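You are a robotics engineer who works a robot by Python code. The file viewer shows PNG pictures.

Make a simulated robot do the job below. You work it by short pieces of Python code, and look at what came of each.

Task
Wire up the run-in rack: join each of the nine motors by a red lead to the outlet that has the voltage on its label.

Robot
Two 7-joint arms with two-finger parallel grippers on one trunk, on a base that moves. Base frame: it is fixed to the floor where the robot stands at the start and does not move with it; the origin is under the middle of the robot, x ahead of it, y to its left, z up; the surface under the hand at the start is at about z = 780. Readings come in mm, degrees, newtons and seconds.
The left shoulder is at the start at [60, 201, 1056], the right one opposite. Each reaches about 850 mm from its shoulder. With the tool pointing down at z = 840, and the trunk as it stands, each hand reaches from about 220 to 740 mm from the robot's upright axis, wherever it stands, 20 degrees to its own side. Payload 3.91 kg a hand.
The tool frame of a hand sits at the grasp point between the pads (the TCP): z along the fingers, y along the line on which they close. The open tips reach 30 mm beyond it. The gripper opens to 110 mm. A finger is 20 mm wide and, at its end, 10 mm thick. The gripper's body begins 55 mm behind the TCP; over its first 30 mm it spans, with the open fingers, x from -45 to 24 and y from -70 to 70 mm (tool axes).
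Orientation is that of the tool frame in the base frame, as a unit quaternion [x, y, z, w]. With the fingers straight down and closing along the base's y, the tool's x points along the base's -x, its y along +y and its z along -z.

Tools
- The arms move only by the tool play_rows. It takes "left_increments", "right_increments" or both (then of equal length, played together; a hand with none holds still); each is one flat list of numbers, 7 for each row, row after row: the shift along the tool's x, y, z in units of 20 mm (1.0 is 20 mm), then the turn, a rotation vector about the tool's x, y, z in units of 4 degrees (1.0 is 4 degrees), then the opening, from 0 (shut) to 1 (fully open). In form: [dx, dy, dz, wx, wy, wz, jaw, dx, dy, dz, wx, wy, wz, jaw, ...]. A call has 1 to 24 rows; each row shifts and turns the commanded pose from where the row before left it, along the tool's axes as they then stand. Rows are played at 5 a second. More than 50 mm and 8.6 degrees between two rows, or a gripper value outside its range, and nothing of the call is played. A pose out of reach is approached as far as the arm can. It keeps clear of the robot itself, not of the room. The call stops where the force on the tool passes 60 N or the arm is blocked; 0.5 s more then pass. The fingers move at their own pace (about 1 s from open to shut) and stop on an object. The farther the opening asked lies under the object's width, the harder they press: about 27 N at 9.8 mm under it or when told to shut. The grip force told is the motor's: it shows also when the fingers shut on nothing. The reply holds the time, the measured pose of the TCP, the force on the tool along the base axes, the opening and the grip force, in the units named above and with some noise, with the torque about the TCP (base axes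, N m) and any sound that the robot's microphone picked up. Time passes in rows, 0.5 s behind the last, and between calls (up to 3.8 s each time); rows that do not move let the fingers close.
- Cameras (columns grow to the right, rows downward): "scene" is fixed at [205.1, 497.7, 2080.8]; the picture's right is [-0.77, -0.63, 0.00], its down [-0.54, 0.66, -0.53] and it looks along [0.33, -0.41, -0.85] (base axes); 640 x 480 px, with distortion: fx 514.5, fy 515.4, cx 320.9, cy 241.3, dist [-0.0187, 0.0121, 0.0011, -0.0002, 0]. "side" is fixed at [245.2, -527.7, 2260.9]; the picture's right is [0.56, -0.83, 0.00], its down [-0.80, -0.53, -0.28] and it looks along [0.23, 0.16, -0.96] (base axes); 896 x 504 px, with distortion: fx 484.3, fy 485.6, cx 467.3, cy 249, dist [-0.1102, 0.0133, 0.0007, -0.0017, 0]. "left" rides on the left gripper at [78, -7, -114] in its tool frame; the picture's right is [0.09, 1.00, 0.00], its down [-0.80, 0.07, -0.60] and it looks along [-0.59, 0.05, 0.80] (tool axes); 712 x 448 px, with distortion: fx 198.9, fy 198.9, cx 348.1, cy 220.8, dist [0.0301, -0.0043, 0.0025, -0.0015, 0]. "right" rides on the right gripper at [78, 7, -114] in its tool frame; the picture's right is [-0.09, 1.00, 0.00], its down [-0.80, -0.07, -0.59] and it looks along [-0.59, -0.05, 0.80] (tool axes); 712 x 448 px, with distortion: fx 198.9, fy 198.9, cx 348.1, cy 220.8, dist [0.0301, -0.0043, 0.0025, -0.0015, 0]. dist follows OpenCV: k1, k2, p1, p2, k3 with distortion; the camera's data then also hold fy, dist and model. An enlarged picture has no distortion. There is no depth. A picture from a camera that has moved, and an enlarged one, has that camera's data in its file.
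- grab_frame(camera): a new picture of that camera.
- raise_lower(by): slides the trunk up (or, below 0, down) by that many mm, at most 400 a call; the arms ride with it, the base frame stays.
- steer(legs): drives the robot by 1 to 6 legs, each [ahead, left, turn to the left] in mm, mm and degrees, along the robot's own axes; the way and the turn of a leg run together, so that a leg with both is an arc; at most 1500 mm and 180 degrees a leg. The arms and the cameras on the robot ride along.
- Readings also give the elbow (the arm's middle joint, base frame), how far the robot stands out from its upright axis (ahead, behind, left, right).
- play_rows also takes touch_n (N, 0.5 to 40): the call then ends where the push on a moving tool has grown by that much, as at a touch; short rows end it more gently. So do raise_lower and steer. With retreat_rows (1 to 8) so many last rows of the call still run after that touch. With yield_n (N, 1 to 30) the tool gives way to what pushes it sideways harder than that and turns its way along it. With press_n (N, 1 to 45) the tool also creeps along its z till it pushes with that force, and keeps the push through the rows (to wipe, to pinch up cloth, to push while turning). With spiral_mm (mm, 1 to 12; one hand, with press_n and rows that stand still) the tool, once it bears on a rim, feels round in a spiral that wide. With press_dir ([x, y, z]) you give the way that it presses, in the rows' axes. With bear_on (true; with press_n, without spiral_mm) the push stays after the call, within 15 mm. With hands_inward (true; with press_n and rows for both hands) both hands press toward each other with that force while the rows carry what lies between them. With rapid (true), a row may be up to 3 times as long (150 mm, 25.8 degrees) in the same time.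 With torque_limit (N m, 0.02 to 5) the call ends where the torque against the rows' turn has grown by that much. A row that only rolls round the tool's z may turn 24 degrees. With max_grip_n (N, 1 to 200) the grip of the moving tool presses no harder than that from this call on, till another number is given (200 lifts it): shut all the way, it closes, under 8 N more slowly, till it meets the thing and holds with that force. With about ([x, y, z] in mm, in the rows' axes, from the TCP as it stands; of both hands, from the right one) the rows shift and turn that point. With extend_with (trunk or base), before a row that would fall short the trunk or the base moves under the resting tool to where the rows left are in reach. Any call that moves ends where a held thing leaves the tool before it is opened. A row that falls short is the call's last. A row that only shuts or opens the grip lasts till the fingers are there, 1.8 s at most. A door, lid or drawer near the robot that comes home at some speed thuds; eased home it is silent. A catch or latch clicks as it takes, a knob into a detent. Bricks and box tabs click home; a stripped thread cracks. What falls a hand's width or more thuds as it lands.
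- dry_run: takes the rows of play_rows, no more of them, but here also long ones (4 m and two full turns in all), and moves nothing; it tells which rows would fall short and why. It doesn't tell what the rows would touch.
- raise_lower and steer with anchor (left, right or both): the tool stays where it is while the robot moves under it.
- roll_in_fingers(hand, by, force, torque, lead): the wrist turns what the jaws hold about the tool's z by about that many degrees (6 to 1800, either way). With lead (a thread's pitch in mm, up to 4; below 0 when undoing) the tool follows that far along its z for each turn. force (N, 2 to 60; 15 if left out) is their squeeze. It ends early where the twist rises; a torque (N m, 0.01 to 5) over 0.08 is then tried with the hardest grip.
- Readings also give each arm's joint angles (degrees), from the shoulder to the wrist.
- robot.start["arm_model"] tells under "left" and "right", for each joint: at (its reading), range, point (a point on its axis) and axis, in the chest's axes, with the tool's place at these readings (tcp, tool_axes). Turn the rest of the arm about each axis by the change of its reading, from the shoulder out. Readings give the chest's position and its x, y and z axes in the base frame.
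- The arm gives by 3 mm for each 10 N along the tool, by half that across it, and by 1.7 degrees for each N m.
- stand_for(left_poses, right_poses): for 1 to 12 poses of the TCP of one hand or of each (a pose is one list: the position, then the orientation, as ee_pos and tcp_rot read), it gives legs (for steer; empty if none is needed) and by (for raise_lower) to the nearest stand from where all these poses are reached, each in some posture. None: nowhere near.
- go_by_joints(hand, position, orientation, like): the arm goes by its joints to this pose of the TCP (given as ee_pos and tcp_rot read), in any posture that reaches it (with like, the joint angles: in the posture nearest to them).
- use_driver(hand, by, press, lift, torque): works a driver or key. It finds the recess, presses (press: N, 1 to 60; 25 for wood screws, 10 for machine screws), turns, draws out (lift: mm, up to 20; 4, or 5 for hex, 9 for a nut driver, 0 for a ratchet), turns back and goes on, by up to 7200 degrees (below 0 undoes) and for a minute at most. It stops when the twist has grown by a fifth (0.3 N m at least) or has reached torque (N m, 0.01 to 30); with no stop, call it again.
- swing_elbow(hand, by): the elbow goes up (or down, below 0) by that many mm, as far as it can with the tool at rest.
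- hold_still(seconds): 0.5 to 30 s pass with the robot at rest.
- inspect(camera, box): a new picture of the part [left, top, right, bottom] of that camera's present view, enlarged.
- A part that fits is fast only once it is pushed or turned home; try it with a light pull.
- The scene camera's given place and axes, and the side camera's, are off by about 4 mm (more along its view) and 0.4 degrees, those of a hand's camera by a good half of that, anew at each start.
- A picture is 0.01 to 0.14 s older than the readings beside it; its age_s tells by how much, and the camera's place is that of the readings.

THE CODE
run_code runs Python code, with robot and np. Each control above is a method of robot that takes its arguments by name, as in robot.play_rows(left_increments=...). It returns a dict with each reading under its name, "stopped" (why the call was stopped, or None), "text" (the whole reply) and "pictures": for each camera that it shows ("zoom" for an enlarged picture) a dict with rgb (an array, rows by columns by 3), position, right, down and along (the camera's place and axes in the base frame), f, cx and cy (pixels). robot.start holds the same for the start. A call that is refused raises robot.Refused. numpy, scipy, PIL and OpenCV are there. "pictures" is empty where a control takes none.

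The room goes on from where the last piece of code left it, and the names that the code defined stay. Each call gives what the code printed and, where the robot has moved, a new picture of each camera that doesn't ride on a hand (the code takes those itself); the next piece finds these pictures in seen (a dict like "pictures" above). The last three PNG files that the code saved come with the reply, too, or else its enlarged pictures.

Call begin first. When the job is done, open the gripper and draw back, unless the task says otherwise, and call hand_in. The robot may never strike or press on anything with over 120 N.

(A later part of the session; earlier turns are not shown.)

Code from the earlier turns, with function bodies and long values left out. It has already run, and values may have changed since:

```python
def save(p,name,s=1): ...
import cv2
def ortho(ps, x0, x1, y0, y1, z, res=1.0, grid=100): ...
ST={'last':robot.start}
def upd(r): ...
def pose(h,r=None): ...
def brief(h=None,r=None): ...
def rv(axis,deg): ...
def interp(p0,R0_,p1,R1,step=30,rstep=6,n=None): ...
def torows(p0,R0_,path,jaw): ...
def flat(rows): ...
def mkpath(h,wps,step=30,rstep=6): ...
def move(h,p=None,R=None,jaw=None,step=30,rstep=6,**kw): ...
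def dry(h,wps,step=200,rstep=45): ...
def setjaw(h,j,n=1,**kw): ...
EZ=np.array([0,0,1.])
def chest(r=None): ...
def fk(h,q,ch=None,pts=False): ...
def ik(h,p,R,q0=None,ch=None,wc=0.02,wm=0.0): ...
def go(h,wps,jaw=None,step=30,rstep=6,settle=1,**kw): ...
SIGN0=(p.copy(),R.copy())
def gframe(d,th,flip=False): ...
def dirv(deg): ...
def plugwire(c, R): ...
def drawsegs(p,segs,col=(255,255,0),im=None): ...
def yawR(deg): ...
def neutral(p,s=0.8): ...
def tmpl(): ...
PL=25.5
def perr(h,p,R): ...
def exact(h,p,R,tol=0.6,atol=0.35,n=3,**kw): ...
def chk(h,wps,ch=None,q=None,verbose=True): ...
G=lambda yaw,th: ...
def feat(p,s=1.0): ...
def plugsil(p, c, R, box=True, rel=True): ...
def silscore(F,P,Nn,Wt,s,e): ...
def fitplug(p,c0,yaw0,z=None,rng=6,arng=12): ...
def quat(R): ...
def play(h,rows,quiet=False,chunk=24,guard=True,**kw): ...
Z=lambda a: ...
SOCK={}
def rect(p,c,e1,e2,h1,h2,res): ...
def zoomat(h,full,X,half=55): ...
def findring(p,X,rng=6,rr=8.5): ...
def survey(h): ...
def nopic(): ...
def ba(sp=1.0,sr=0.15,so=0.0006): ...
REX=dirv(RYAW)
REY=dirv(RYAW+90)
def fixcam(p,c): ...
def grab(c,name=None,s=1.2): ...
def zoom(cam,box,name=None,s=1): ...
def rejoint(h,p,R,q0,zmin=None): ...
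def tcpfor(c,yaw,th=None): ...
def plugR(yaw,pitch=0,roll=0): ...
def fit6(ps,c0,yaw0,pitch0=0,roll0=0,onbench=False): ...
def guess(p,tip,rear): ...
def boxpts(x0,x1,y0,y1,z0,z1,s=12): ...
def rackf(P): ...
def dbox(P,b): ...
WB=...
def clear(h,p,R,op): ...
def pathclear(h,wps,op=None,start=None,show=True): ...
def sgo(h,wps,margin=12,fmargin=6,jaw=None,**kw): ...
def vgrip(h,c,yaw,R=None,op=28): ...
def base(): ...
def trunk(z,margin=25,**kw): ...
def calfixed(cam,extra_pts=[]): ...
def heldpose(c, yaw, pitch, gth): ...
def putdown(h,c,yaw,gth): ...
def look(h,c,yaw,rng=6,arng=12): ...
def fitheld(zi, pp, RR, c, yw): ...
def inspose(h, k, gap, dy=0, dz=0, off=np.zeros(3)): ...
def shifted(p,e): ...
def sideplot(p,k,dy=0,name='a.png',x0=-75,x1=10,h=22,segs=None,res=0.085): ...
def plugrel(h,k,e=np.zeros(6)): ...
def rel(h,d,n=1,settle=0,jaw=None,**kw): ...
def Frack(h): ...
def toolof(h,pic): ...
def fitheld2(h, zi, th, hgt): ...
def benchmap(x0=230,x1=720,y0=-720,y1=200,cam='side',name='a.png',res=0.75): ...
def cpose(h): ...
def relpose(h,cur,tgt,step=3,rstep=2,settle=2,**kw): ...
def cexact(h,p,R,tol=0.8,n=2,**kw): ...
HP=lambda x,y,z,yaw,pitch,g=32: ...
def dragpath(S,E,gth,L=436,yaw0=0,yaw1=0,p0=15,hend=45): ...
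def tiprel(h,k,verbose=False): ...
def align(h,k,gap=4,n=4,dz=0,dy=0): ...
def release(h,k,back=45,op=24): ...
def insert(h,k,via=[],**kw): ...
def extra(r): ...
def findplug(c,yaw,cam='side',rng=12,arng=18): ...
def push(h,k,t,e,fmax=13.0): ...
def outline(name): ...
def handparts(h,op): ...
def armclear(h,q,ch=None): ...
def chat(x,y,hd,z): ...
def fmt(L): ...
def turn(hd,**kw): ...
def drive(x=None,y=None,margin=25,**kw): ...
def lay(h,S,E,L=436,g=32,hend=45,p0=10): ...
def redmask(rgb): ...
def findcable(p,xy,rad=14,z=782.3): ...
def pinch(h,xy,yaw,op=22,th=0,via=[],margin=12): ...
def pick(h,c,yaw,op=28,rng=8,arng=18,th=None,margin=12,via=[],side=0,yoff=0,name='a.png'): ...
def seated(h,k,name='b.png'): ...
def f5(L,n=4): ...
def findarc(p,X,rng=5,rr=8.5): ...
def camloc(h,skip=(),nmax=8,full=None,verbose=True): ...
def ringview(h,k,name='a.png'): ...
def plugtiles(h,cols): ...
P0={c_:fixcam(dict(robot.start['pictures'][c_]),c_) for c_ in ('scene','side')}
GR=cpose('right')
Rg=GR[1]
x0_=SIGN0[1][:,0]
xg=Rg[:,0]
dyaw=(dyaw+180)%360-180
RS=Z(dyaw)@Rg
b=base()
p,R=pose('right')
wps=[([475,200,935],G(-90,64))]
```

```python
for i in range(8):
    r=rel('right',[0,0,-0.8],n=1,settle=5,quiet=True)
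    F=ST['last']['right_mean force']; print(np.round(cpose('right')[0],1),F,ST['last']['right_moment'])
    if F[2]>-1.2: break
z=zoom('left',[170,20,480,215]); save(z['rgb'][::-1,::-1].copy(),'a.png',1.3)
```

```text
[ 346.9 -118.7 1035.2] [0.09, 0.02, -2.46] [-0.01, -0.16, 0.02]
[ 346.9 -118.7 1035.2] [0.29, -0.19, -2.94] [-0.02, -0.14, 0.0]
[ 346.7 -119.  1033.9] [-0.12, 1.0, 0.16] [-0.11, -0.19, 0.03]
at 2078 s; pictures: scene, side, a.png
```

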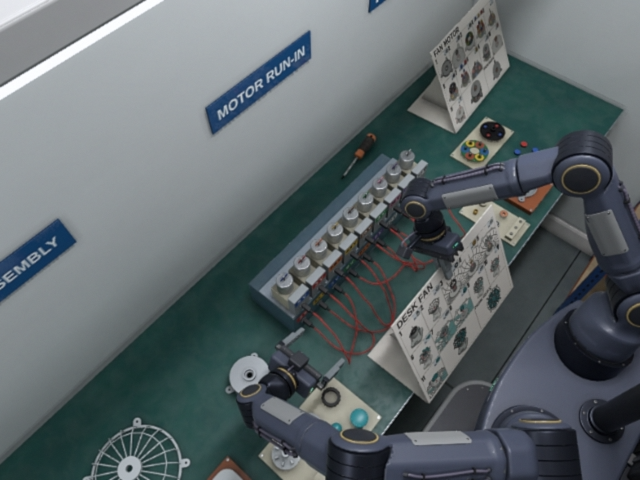

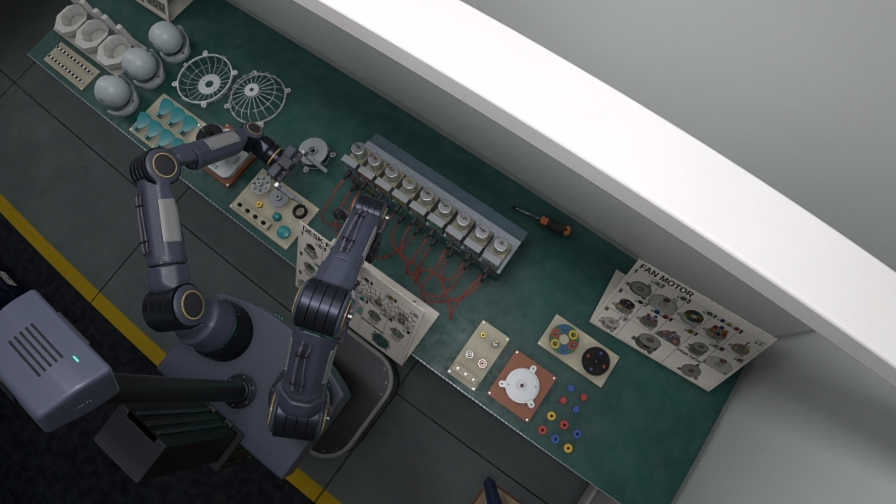

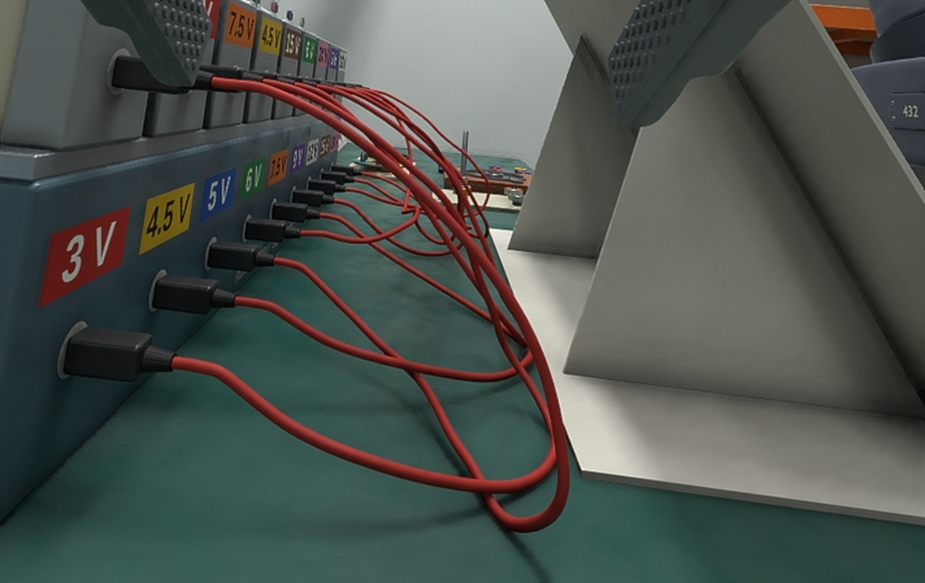

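```python
def slide(d,n=10):
    r=rel('right',[d,0,0],n=n,settle=4,touch_n=7,quiet=True)
    print(np.round(cpose('right')[0],1),ST['last']['right_mean force'],ST['last']['right_moment'],r['stopped'],extra(r)[:120]); return r
for i in range(3):
    r=slide(16,8)
    if r['stopped']: break
z=zoom('left',[170,20,480,215]); save(z['rgb'][::-1,::-1].copy(),'a.png',1.3)
zoom('side',[310,160,520,350],'b.png');
```

```text
Traceback (most recent call last):
  File "code150", line 6, in <module>
    r=slide(16,8)
  File "code150", line 4, in slide
    print(np.round(cpose('right')[0],1),ST['last']['right_mean force'],ST['last']['right_moment'],r['stopped'],extra(r)[:120]); return r
                                        ~~~~~~~~~~^^^^^^^^^^^^^^^^^^^^
KeyError: 'right_mean force'
at 2080 s; pictures: scene, side
```

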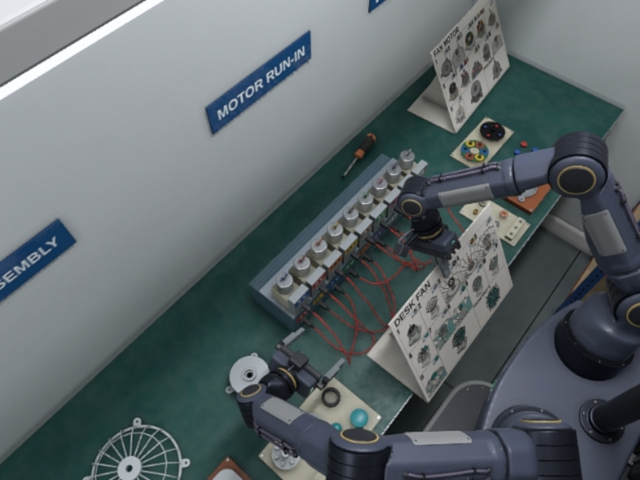

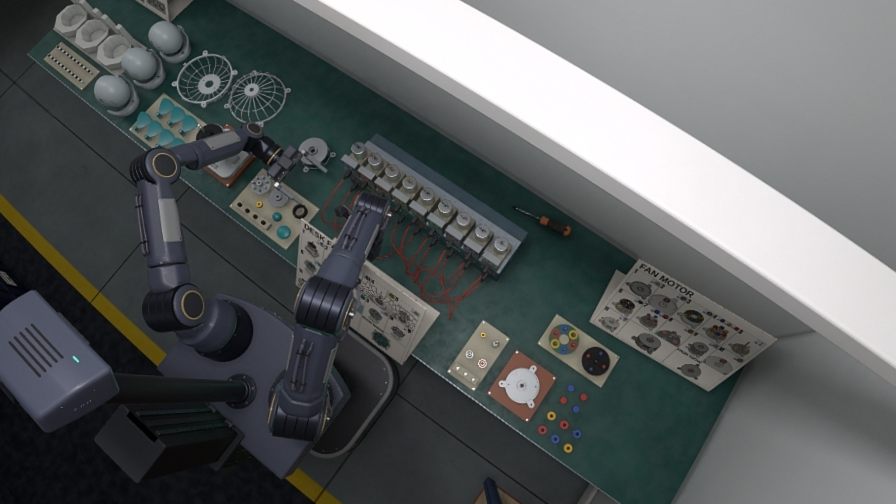

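```python
print(ST['last']['text'][:1500]); print(cpose('right')[0])
upd(robot.hold_still(seconds=0.6)); print(ST['last']['right_mean force'],ST['last']['right_moment'])
z=zoom('left',[170,20,480,215]); save(z['rgb'][::-1,::-1].copy(),'a.png',1.3)
```

```text
time: 2080.0
left_ee_pos: [474.1, 198.8, 935.4]
left_tcp_rot: [0.599, 0.602, -0.374, 0.373]
left_ft_force: [0.3, 0.2, 0.3]
left_moment: [0.0, 0.0, -0.02]
left_opening: 110.0
left_grasp_force: 0.0
left_joint angles: [38.9, 60.9, 16.1, 68.4, 25.4, 74.5, -128.6]
left_elbow: [235.8, 373.6, 1232.6]
right_ee_pos: [353.6, -119.6, 1034.8]
right_tcp_rot: [0.691, 0.672, -0.183, -0.193]
right_ft_force: [-1.5, -1.2, 2.0]
right_moment: [0.08, 0.07, 0.04]
right_opening: 2.8
right_grasp_force: 27.5
right_joint angles: [-25.1, 49.2, -10.0, 82.4, -0.3, 84.0, 111.6]
right_elbow: [220.1, -233.2, 1389.8]
right joints allow a turn about the tool's z of: [110.0, -330.0]
trunk travel left (down, up): [-586.0, 4.0]
robot x, y, heading: [-66.3, -48.0, -1.8]
stands out: [602.0, 287.0, 506.0, 293.0]
chest position: [-61.3, -47.4, 1141.5]
chest axes: [[0.9995, -0.0317, -0.0022], [0.0317, 0.9995, -0.0009], [0.0022, 0.0009, 1.0]]
stops so far: 2, the hardest at 96 N
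stopped in row 6 (right hand): the force on the tool changed by as much as was asked; the commanded pose now lies on the row's line, as far along as the tool got
[ 353.4 -119.4 1035.3]
[-1.86, -1.33, 3.44] [0.12, 0.09, 0.04]
at 2081 s; pictures: scene, side, a.png
```

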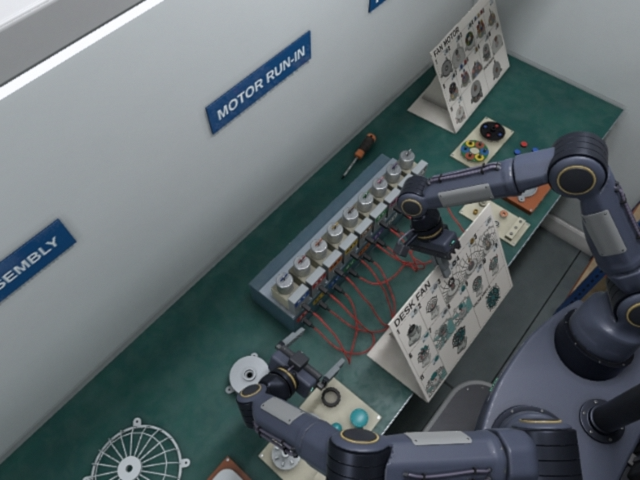

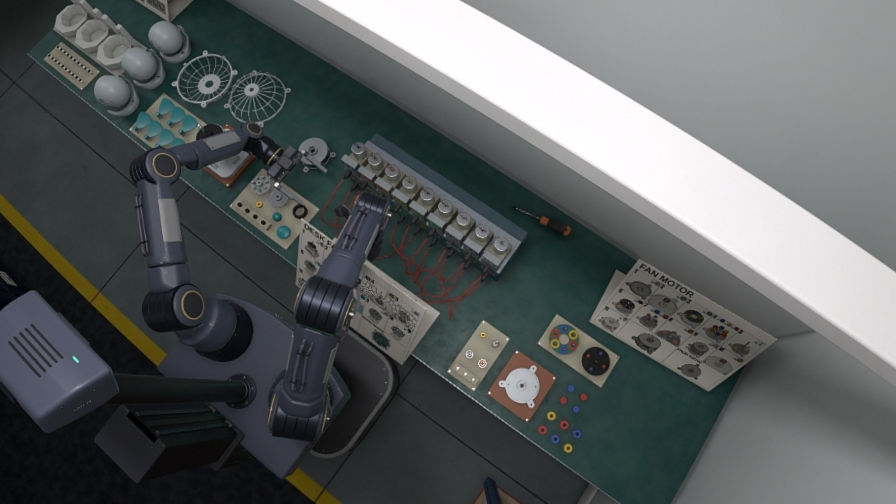

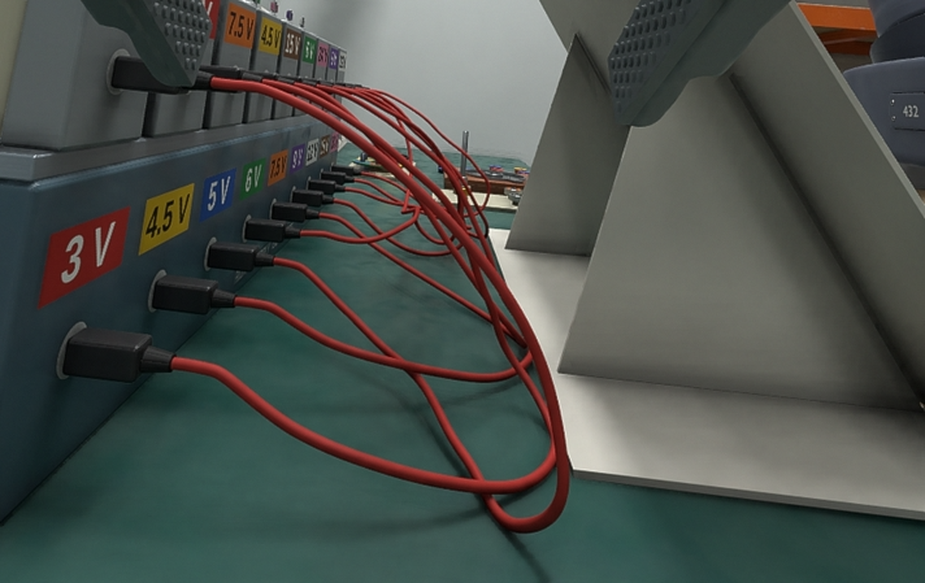

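```python
def Fm():
    if 'right_mean force' not in ST['last']: upd(robot.hold_still(seconds=0.6))
    return np.array(ST['last']['right_mean force'])
def skim():
    for i in range(8):
        F=Fm()
        if F[2]<-2.0: break
        rel('right',[0,0,0.6],n=1,settle=4,quiet=True)
    return Fm()
def slide(d,n=6):
    r=rel('right',[d,0,0],n=n,settle=4,touch_n=6,quiet=True); F=Fm()
    F2=skim(); print(np.round(cpose('right')[0],1),F,F2,ST['last']['right_moment'],bool(r['stopped'])); return r
print(skim(),cpose('right')[0])
for i in range(4): slide(10)
z=zoom('left',[170,20,480,215]); save(z['rgb'][::-1,::-1].copy(),'a.png',1.3)
zoom('side',[310,160,520,350],'b.png');
```

```text
[-0.7 -0.3 -2.2] [ 352.1 -117.4 1035.1]
[ 362.9 -118.2 1035.3] [-1.  -0.4 -0.9] [ 0.1  0.2 -3.1] [0.02, -0.1, 0.03] False
[ 372.9 -117.9 1035.6] [-0.7 -0.  -2.7] [-0.7 -0.  -2.7] [0.03, -0.06, 0.01] False
[ 383.  -118.  1035.4] [-1.  -0.  -2.4] [-1.  -0.  -2.4] [-0.04, 0.06, 0.05] False
[ 391.7 -119.7 1034.6] [-1.   0.3 -2.8] [-1.   0.3 -2.8] [0.05, 0.07, 0.08] False
at 2095 s; pictures: scene, side, a.png, b.png
```

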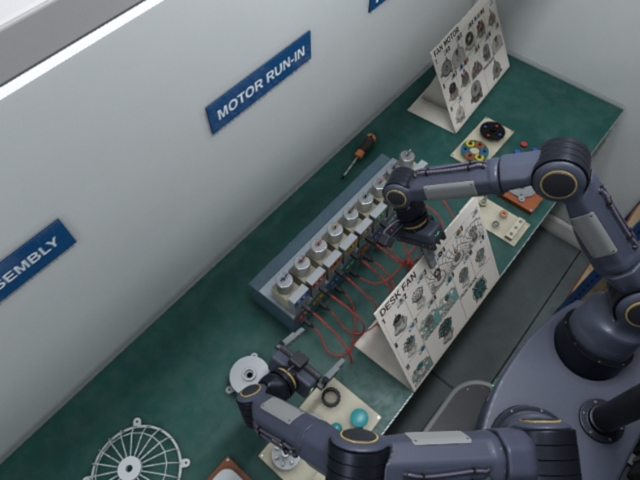

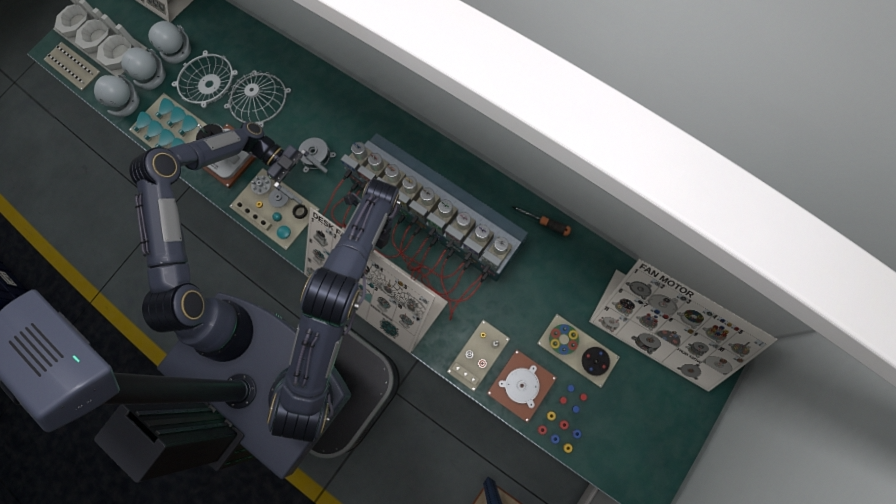

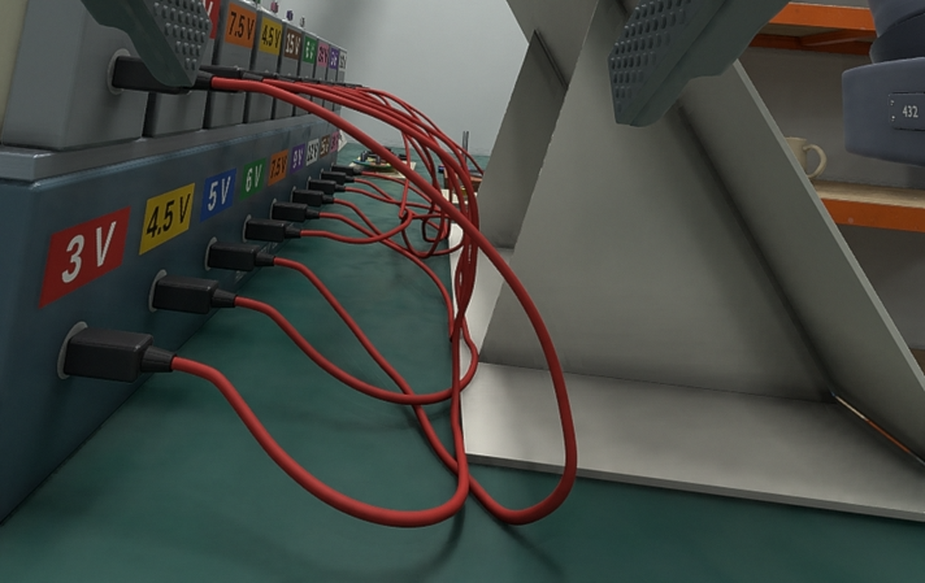

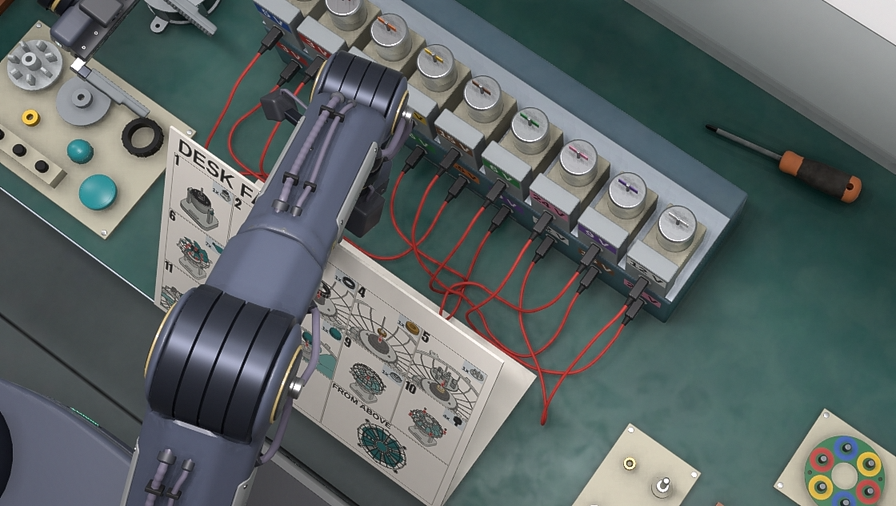

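```python
for i in range(4):
    slide(10)
    if Fm()[0]<-3.5: break
z=zoom('left',[170,20,480,215]); save(z['rgb'][::-1,::-1].copy(),'a.png',1.3)
zoom('side',[310,160,520,350],'b.png');
```

```text
[ 402.3 -119.4 1035.1] [-0.7  0.1 -3.2] [-0.7  0.1 -3.2] [0.0, -0.01, -0.01] False
[ 410.7 -120.1 1035.8] [-1.2 -0.2 -2. ] [-1.2 -0.2 -2. ] [0.05, 0.09, -0.05] False
[ 421.7 -120.7 1035.8] [-1.2  0.5 -1.5] [-0.8 -0.1 -3. ] [0.09, 0.03, -0.04] False
[ 431.2 -118.4 1036.1] [-1.  -0.2 -2.5] [-1.  -0.2 -2.5] [0.0, 0.11, -0.11] False
at 2105 s; pictures: scene, side, a.png, b.png
```

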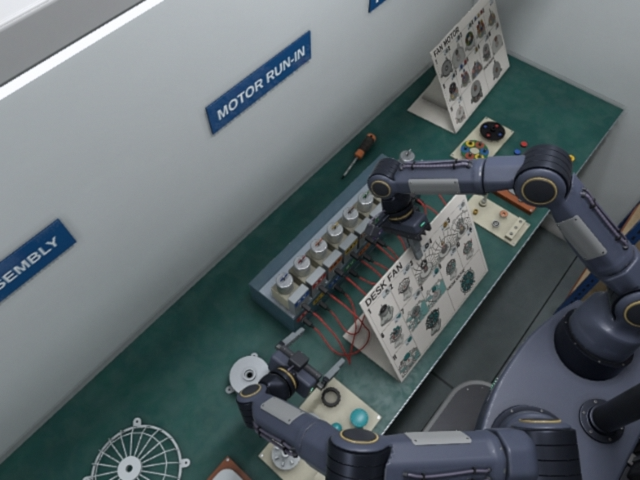

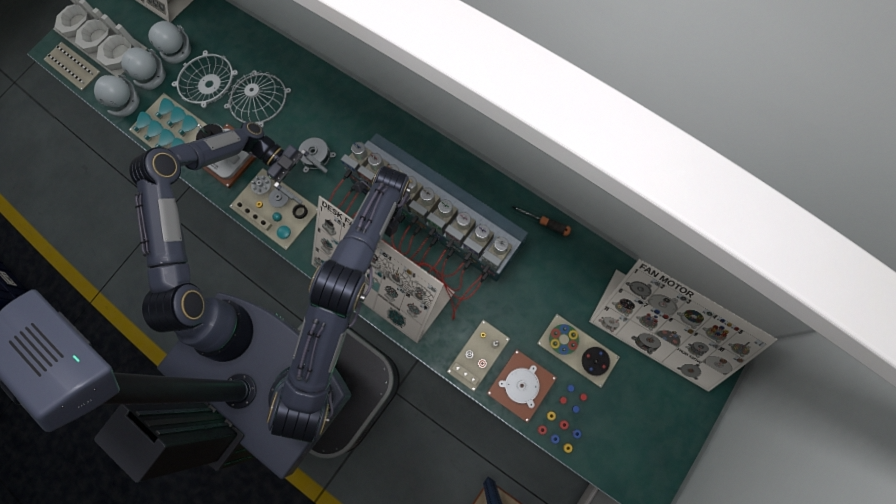

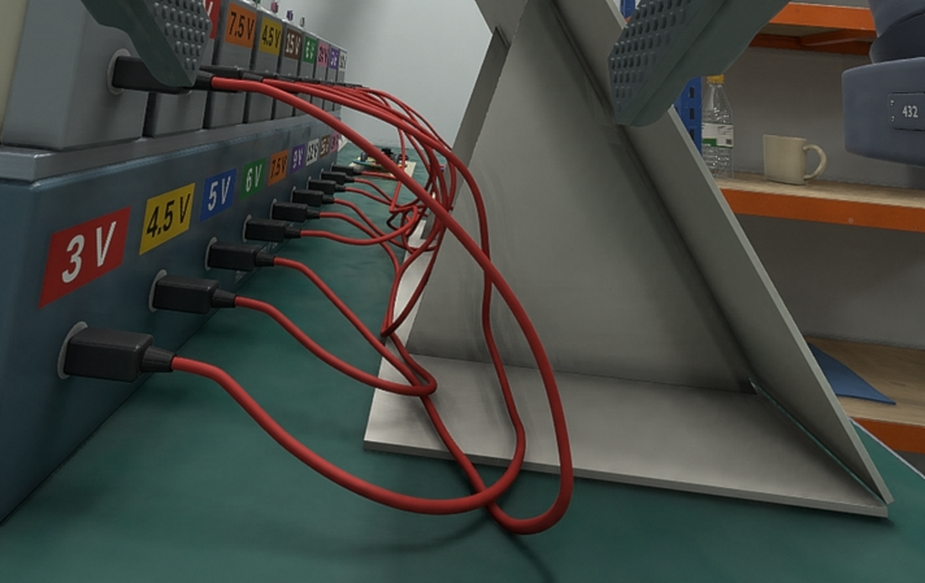

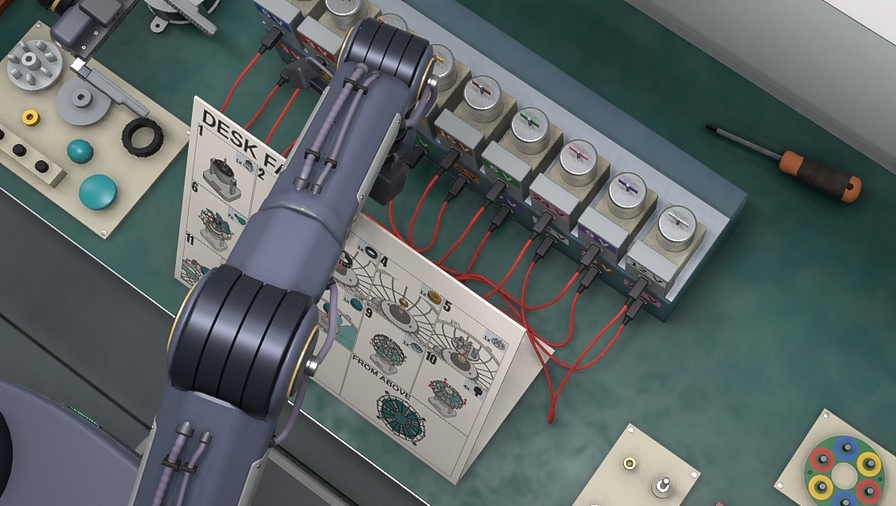

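```python
for i in range(2):
    slide(10)
    if Fm()[0]<-3.0: break
z=zoom('left',[170,20,480,215]); save(z['rgb'][::-1,::-1].copy(),'a.png',1.3)
f2=grab('side')
a=ortho(P0['side'],230,620,-460,200,783,0.7); b_=ortho(f2,230,620,-460,200,783,0.7)
a=np.array(a); b_=np.array(b_)
save(np.concatenate([a,b_],0),'b.png')
```

```text
[ 441.2 -118.5 1036.3] [-0.7  0.5 -2.8] [-0.7  0.5 -2.8] [0.04, 0.08, -0.09] False
[ 449.7 -119.5 1036.1] [-0.7  0.2 -3.3] [-0.7  0.2 -3.3] [0.0, 0.05, -0.03] False
at 2109 s; pictures: scene, side, a.png, b.png
```

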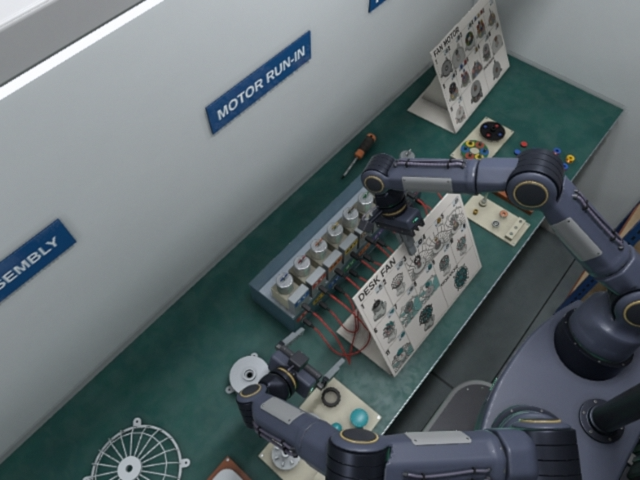

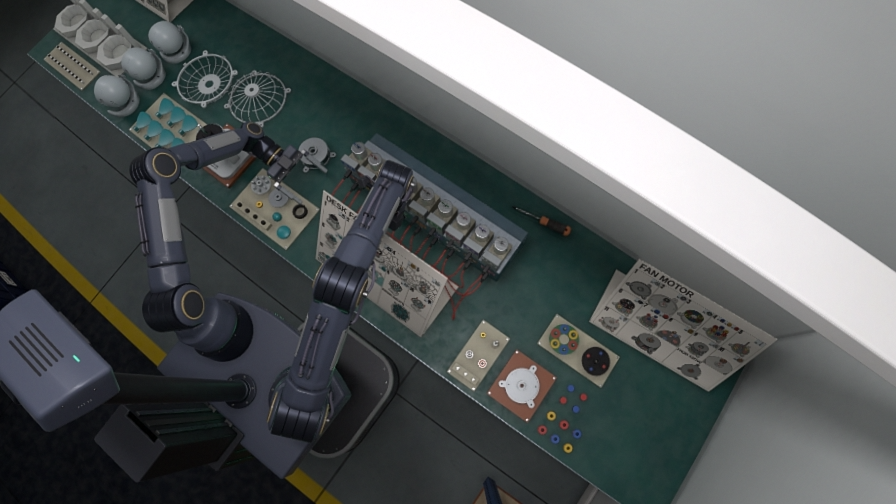

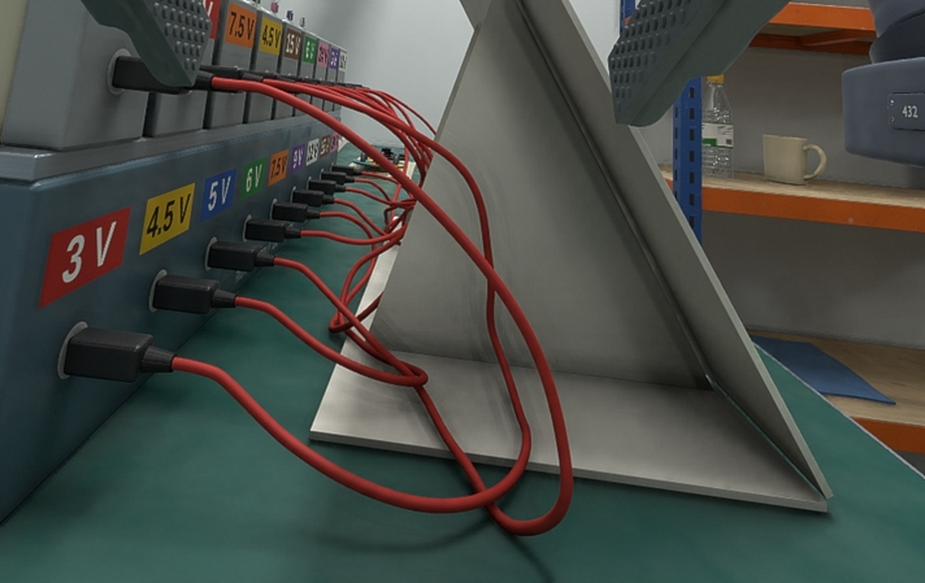

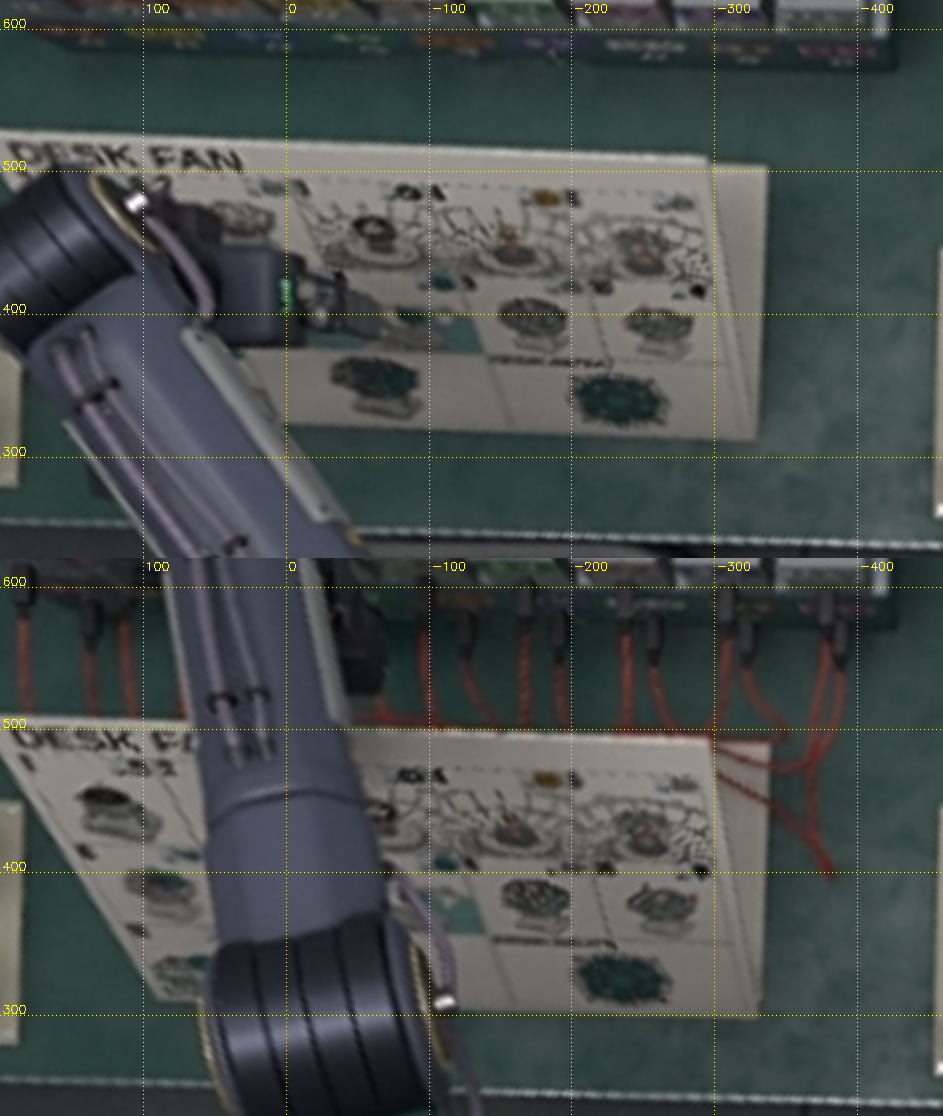

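```python
for i in range(8):
    r=rel('right',[0,0,-0.8],n=1,settle=5,quiet=True)
    F=Fm(); print(np.round(cpose('right')[0],1),F,ST['last']['right_moment'])
    if F[2]>-0.6: break
setjaw('right',0.09); upd(robot.hold_still(seconds=1)); print(Fm())
setjaw('right',0.2); setjaw('right',0.45); upd(robot.hold_still(seconds=2)); brief('right')
grab('right','b.png')
p,R=pose('right')
sgo('right',[(p-R[:,2]*80,R)],step=12,touch_n=5); brief('right')
z=zoom('left',[170,20,480,215]); save(z['rgb'][::-1,::-1].copy(),'a.png',1.3)
```

```text
[ 449.8 -119.1 1037. ] [-1.   0.3 -2.9] [0.05, 0.07, -0.07]
[ 449.8 -119.1 1035.2] [-1.1 -0.4 -1.4] [0.09, 0.04, -0.08]
[ 449.8 -119.1 1035.2] [-1.5 -0.5 -1.4] [0.03, 0.04, -0.08]
[ 450.  -119.2 1034.9] [-1.6 -2.1  0.9] [0.09, 0.1, -0.1]
[-0.  -0.   0.1]
right t=2121 p [ 450.1 -119.3 1035.1] z [-0.502  0.02  -0.864] x [0.037 0.999 0.002] F [-0.2 -0.2  0.4] open 49.8 grip 0.0 q [-21  63 -11  54   0  98 109] stop: None
Traceback (most recent call last):
  File "code155", line 10, in <module>
    sgo('right',[(p-R[:,2]*80,R)],step=12,touch_n=5); brief('right')
    ~~~^^^^^^^^^^^^^^^^^^^^^^^^^^^^^^^^^^^^^^^^^^^^^
  File "code46", line 45, in sgo
    if 'every row is in reach' not in t: raise RuntimeError(t)
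                                         ^^^^^^^^^^^^^^^^^^^^^
RuntimeError: right hand would fall short: row 1 (row 1: joint 6 at its end (1 is at the shoulder); short by 6.0 mm and 0.0 degrees; no clear posture reaches the last pose from here; it does with the base 100.0 mm ahead and 0.0 to the left; it does with the tool turned by [9.0, -11.0, -5.0] degrees about the base axes; with extend_with the robot looks for a place from which the rows are in reach)
at 2121 s; pictures: scene, side, b.png
```

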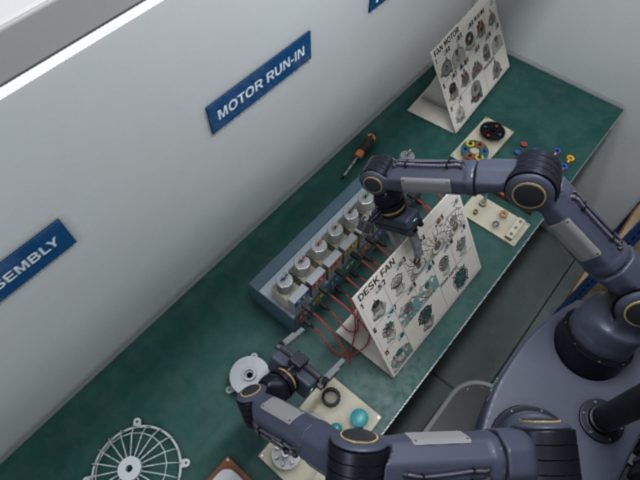

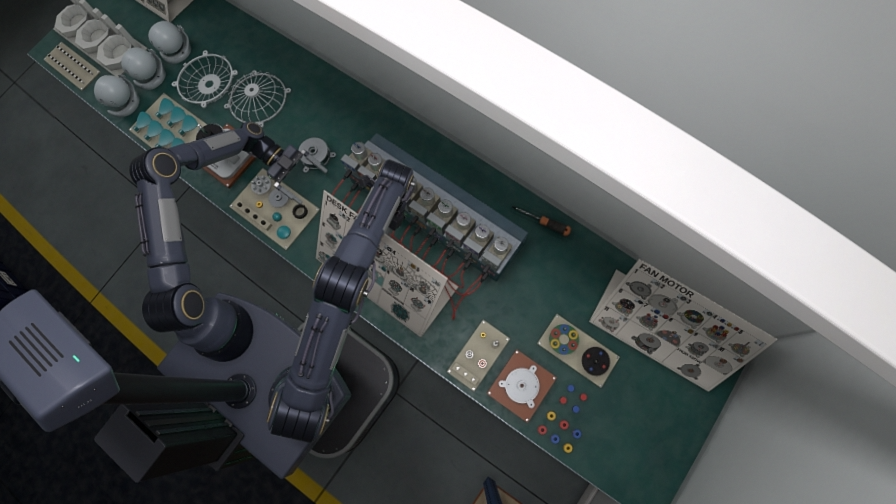

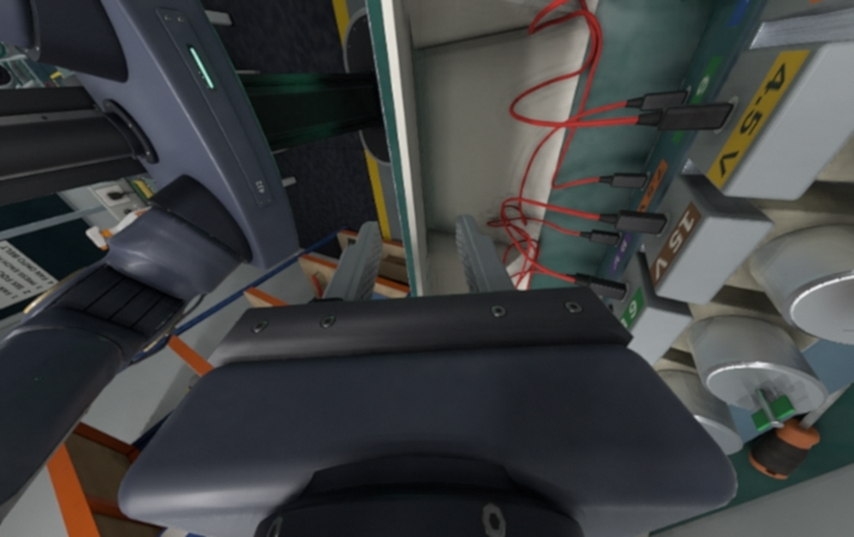

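```python
p,R=pose('right')
sgo('right',[(p-R[:,2]*52,R)],step=10,touch_n=5); brief('right')
p1,R1=pose('right')
wps=[(p1+[0,0,45],rv([0,1,0],-14)@R1),(p1+[-30,-10,110],rv([0,1,0],-30)@R1)]
print([np.round(w[1][:,2],2) for w in wps]); chk('right',wps)
sgo('right',wps,step=12,touch_n=6); brief('right')
z=zoom('left',[170,20,480,215]); save(z['rgb'][::-1,::-1].copy(),'a.png',1.3)
```

```text
right t=2123 p [ 476.6 -119.8 1077.2] z [-0.502  0.02  -0.864] x [0.037 0.999 0.002] F [-0.6  0.2  0.3] open 49.8 grip 0.0 q [-20  66 -11  40   0 109 108] stop: None
[array([-0.3,  0. , -1. ]), array([-0.,  0., -1.])]
margin 19 at 0/3 [-26.  54. -13.  52.  -3.  96. 109.] end [-35.  36. -17.  70.  -8.  82. 112.]
right t=2128 p [ 445.7 -132.1 1190.4] z [-0.002  0.025 -1.   ] x [0.028 0.999 0.025] F [ 0.5 -1.2 -0.5] open 49.8 grip 0.1 q [-33  36 -15  70  -9  82 112] stop: None
at 2128 s; pictures: scene, side, a.png
```

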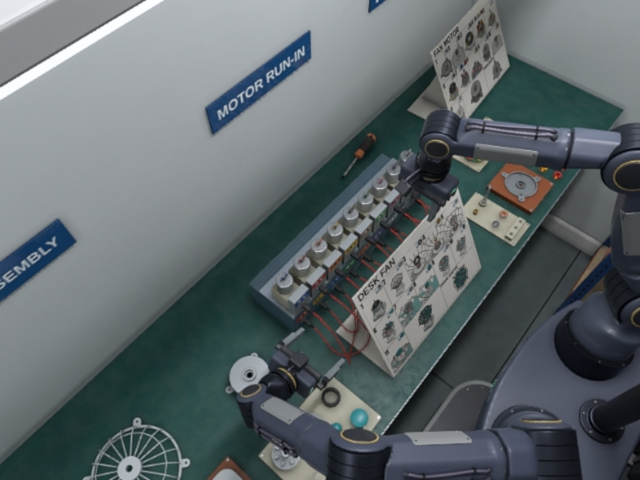

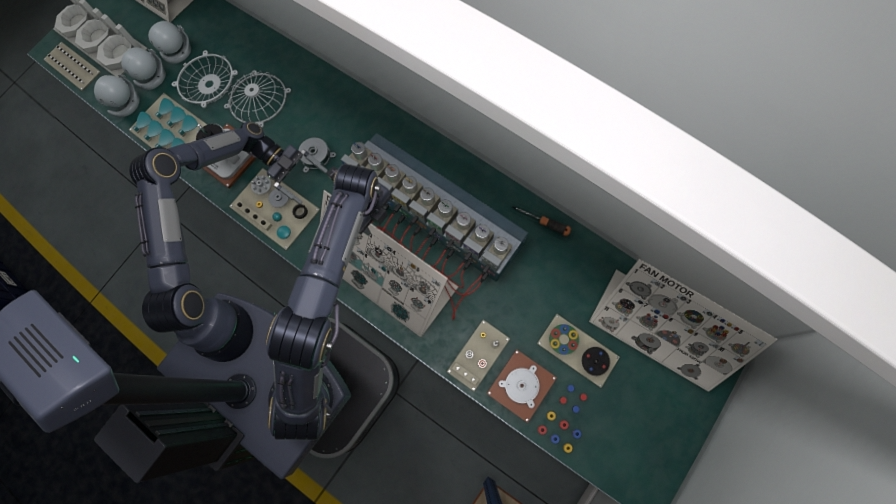

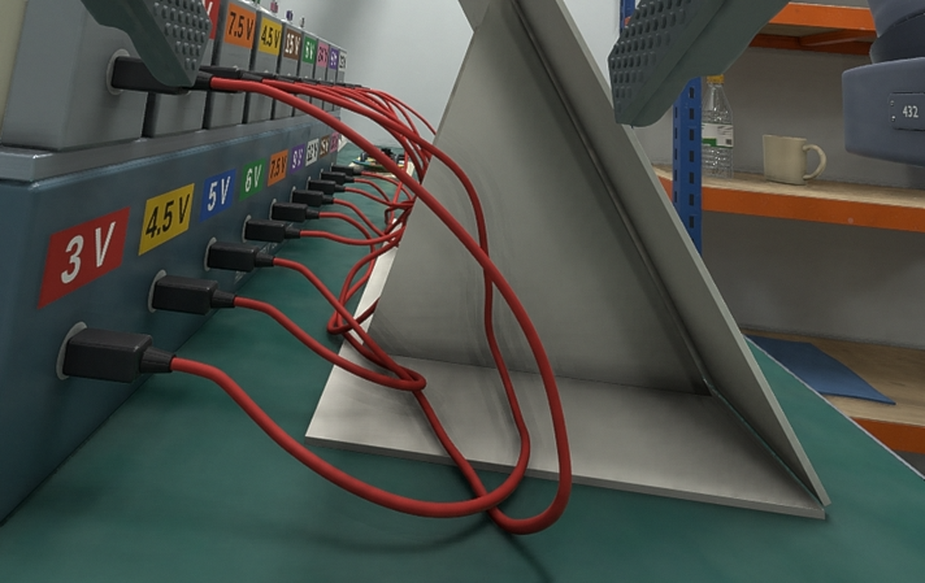

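```python
WB['sign']=(290,497,-335,95,780,1050)
wps=[([470,270,1040],G(-90,35)),([400,330,1150],G(-45,10)),([330,360,1230],G(0,0))]; chk('left',wps); sgo('left',wps,chunk=12); brief('left')
p,R=pose('right'); Rv=G(-90,0)
def tiles2(h,cols):
    out={}; full=grab(h)
    for j in cols:
        for k in ('M%d'%j,'O%d'%j):
            X=SOCK[k]; z_=zoomat(h,full,X-REX*12,30)
            im=rect(z_,X+EZ*5.5-REX*15,-REY,-REX,16,30,0.2); im=(255*(im/255.)**0.55).astype(np.uint8).copy()
            for a in (0,PL):
                r_=int((a-15+30)/0.2); im[r_,:30]=(255,255,0); im[r_,-30:]=(255,255,0)
            cv2.putText(im,k,(2,14),cv2.FONT_HERSHEY_SIMPLEX,0.5,(0,255,255),1); out[k]=im
    return out
TI={}
sgo('right',[([505,-120,1150],Rv),([505,10,1130],Rv)],chunk=12,settle=3); brief('right'); TI.update(tiles2('right',[0,1,2]))
sgo('right',[([502,-120,1130],Rv)],chunk=12,settle=3); TI.update(tiles2('right',[3,4,5])); grab('right','b.png')
sgo('right',[([498,-310,1130],Rv)],chunk=12,settle=3); TI.update(tiles2('right',[6,7,8])); grab('right','c.png')
save(np.concatenate([np.concatenate([TI[r+str(j)] for j in range(9)],1) for r in 'MO'],0),'a.png')
```

```text
margin 29 at 10/11 [ 14.   4.  -4.  83. -19.  86. -16.] end [ 14.   4.  -4.  83. -19.  86. -16.]
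left t=2133 p [ 329.3  359.9 1230.4] z [ 0.004  0.002 -1.   ] x [-1.     0.004 -0.004] F [ 0.3 -0.5  0.5] open 110.0 grip 0.1 q [  8   4 -11  83 -18  86 -17] stop: None
right t=2136 p [ 505.4   10.8 1127.9] z [ 0.001 -0.004 -1.   ] x [ 0.     1.    -0.004] F [0.  0.8 0.3] open 49.8 grip 0.1 q [-37  62 -13  42  -6  87 119] stop: None
at 2140 s; pictures: scene, side, b.png, c.png, a.png
```

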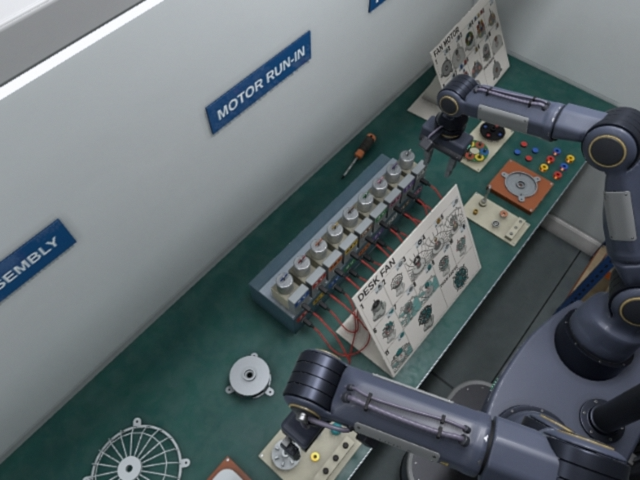

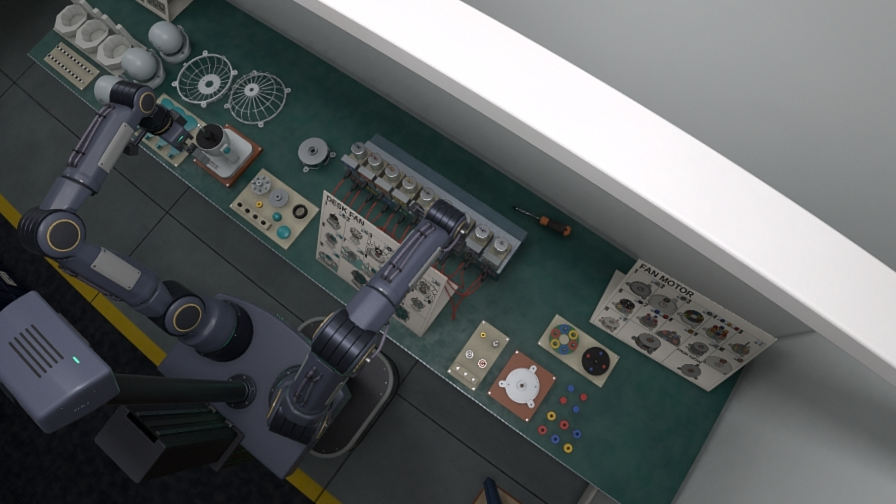

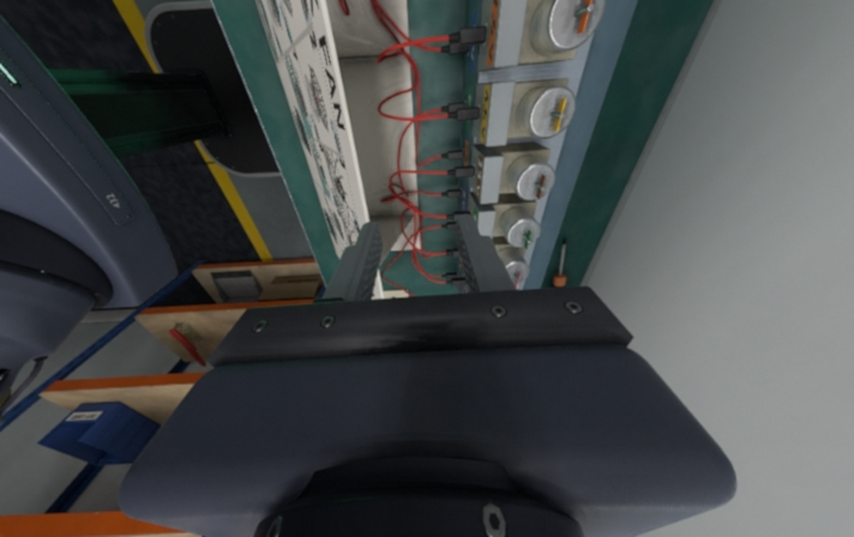

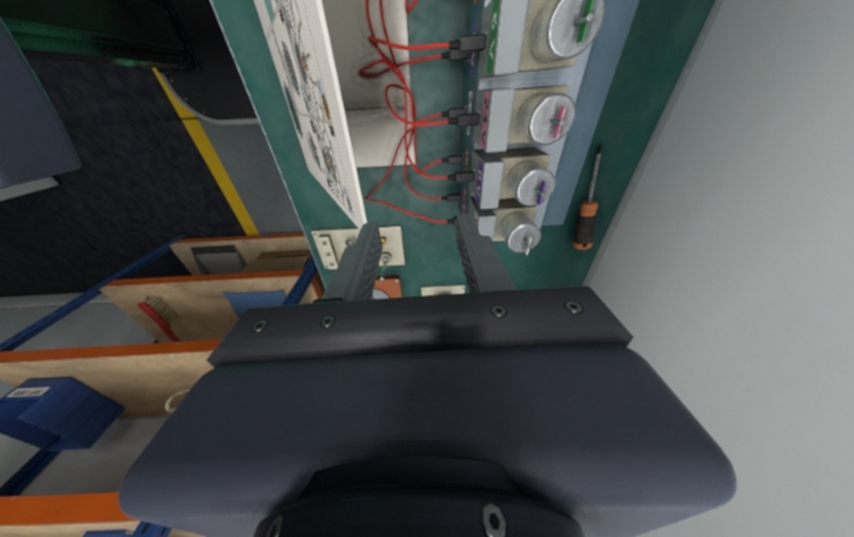

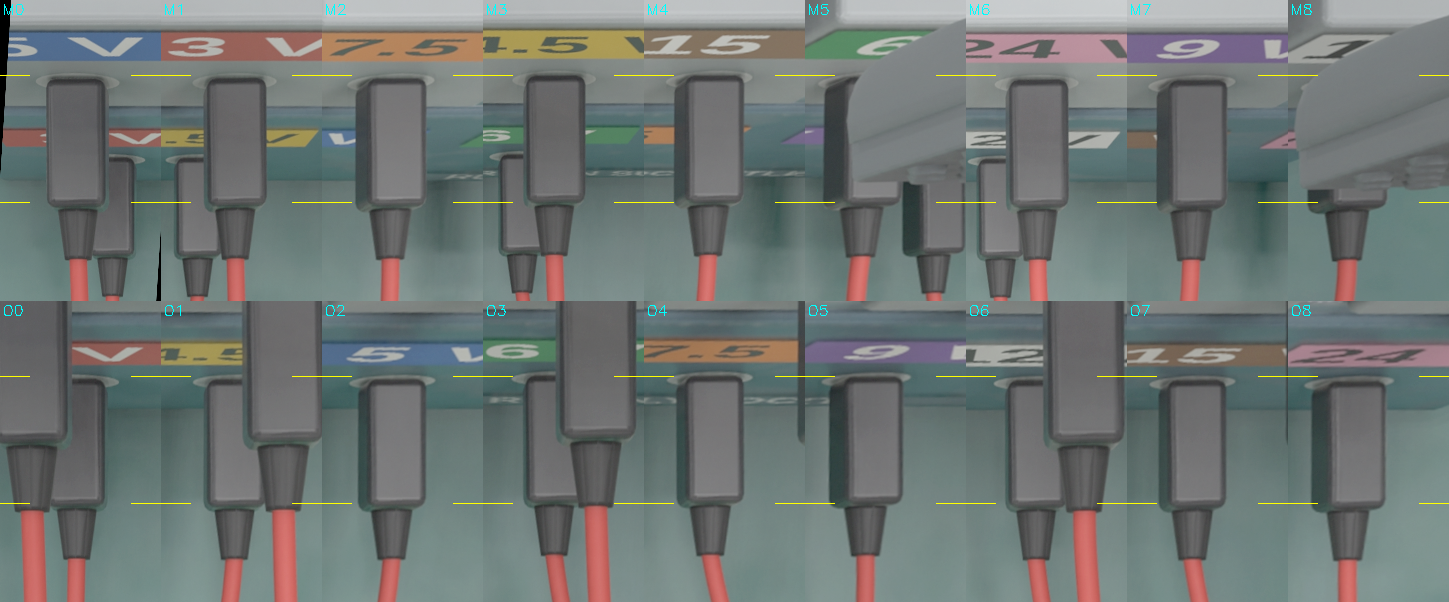

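```python
wps=[([470,-320,1210],G(-70,0)),([340,-380,1230],G(-10,0))]; chk('right',wps); sgo('right',wps,chunk=12,jaw=1.0); brief('right')
drive(x=-330,y=-30)
upd(robot.hold_still(seconds=3)); brief(); print(ST['last']['text'][-120:])
f1=grab('scene'); f2=grab('side')
save(np.concatenate([np.array(ortho(P0['side'],220,930,-1200,1300,783,1.7)),np.array(ortho(f2,220,930,-1200,1300,783,1.7))],0),'a.png')
save(np.concatenate([P0['scene']['rgb'],f1['rgb']],1),'b.png',1.15)
save(np.concatenate([np.array(ortho(P0['side'],230,620,-460,200,783,0.8)),np.array(ortho(f2,230,620,-460,200,783,0.8))],0),'c.png')
```

```text
margin 27 at 1/6 [-13.  31. -14.  62. -13.  88.  70.] end [ -9.   7. -12.  86. -19.  86.   7.]
right t=2144 p [ 340.5 -383.1 1230.1] z [-0.002  0.004 -1.   ] x [-0.985  0.173  0.002] F [-0.1  0.5  0.6] open 109.5 grip 0.0 q [ -4   7  -7  86 -19  86   7] stop: None
base [-333.1, -33.2, -1.8] 
left t=2149 p [  59.   378.6 1229.3] z [ 0.004 -0.    -1.   ] x [-1.     0.004 -0.004] F [-0.3  0.1 -0.2] open 110.0 grip 0.1 q [  8   4 -11  83 -18  86 -17] stop: None
right t=2149 p [  70.  -363.8 1232.6] z [-0.002  0.004 -1.   ] x [-0.985  0.175  0.002] F [0.5 0.4 0.3] open 109.5 grip 0.0 q [ -4   7  -7  86 -19  86   7] stop: None
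xes: [[0.9995, -0.0317, -0.0013], [0.0317, 0.9995, -0.0002], [0.0013, 0.0001, 1.0]]
stops so far: 2, the hardest at 96 N
at 2149 s; pictures: scene, side, a.png, b.png, c.png
```

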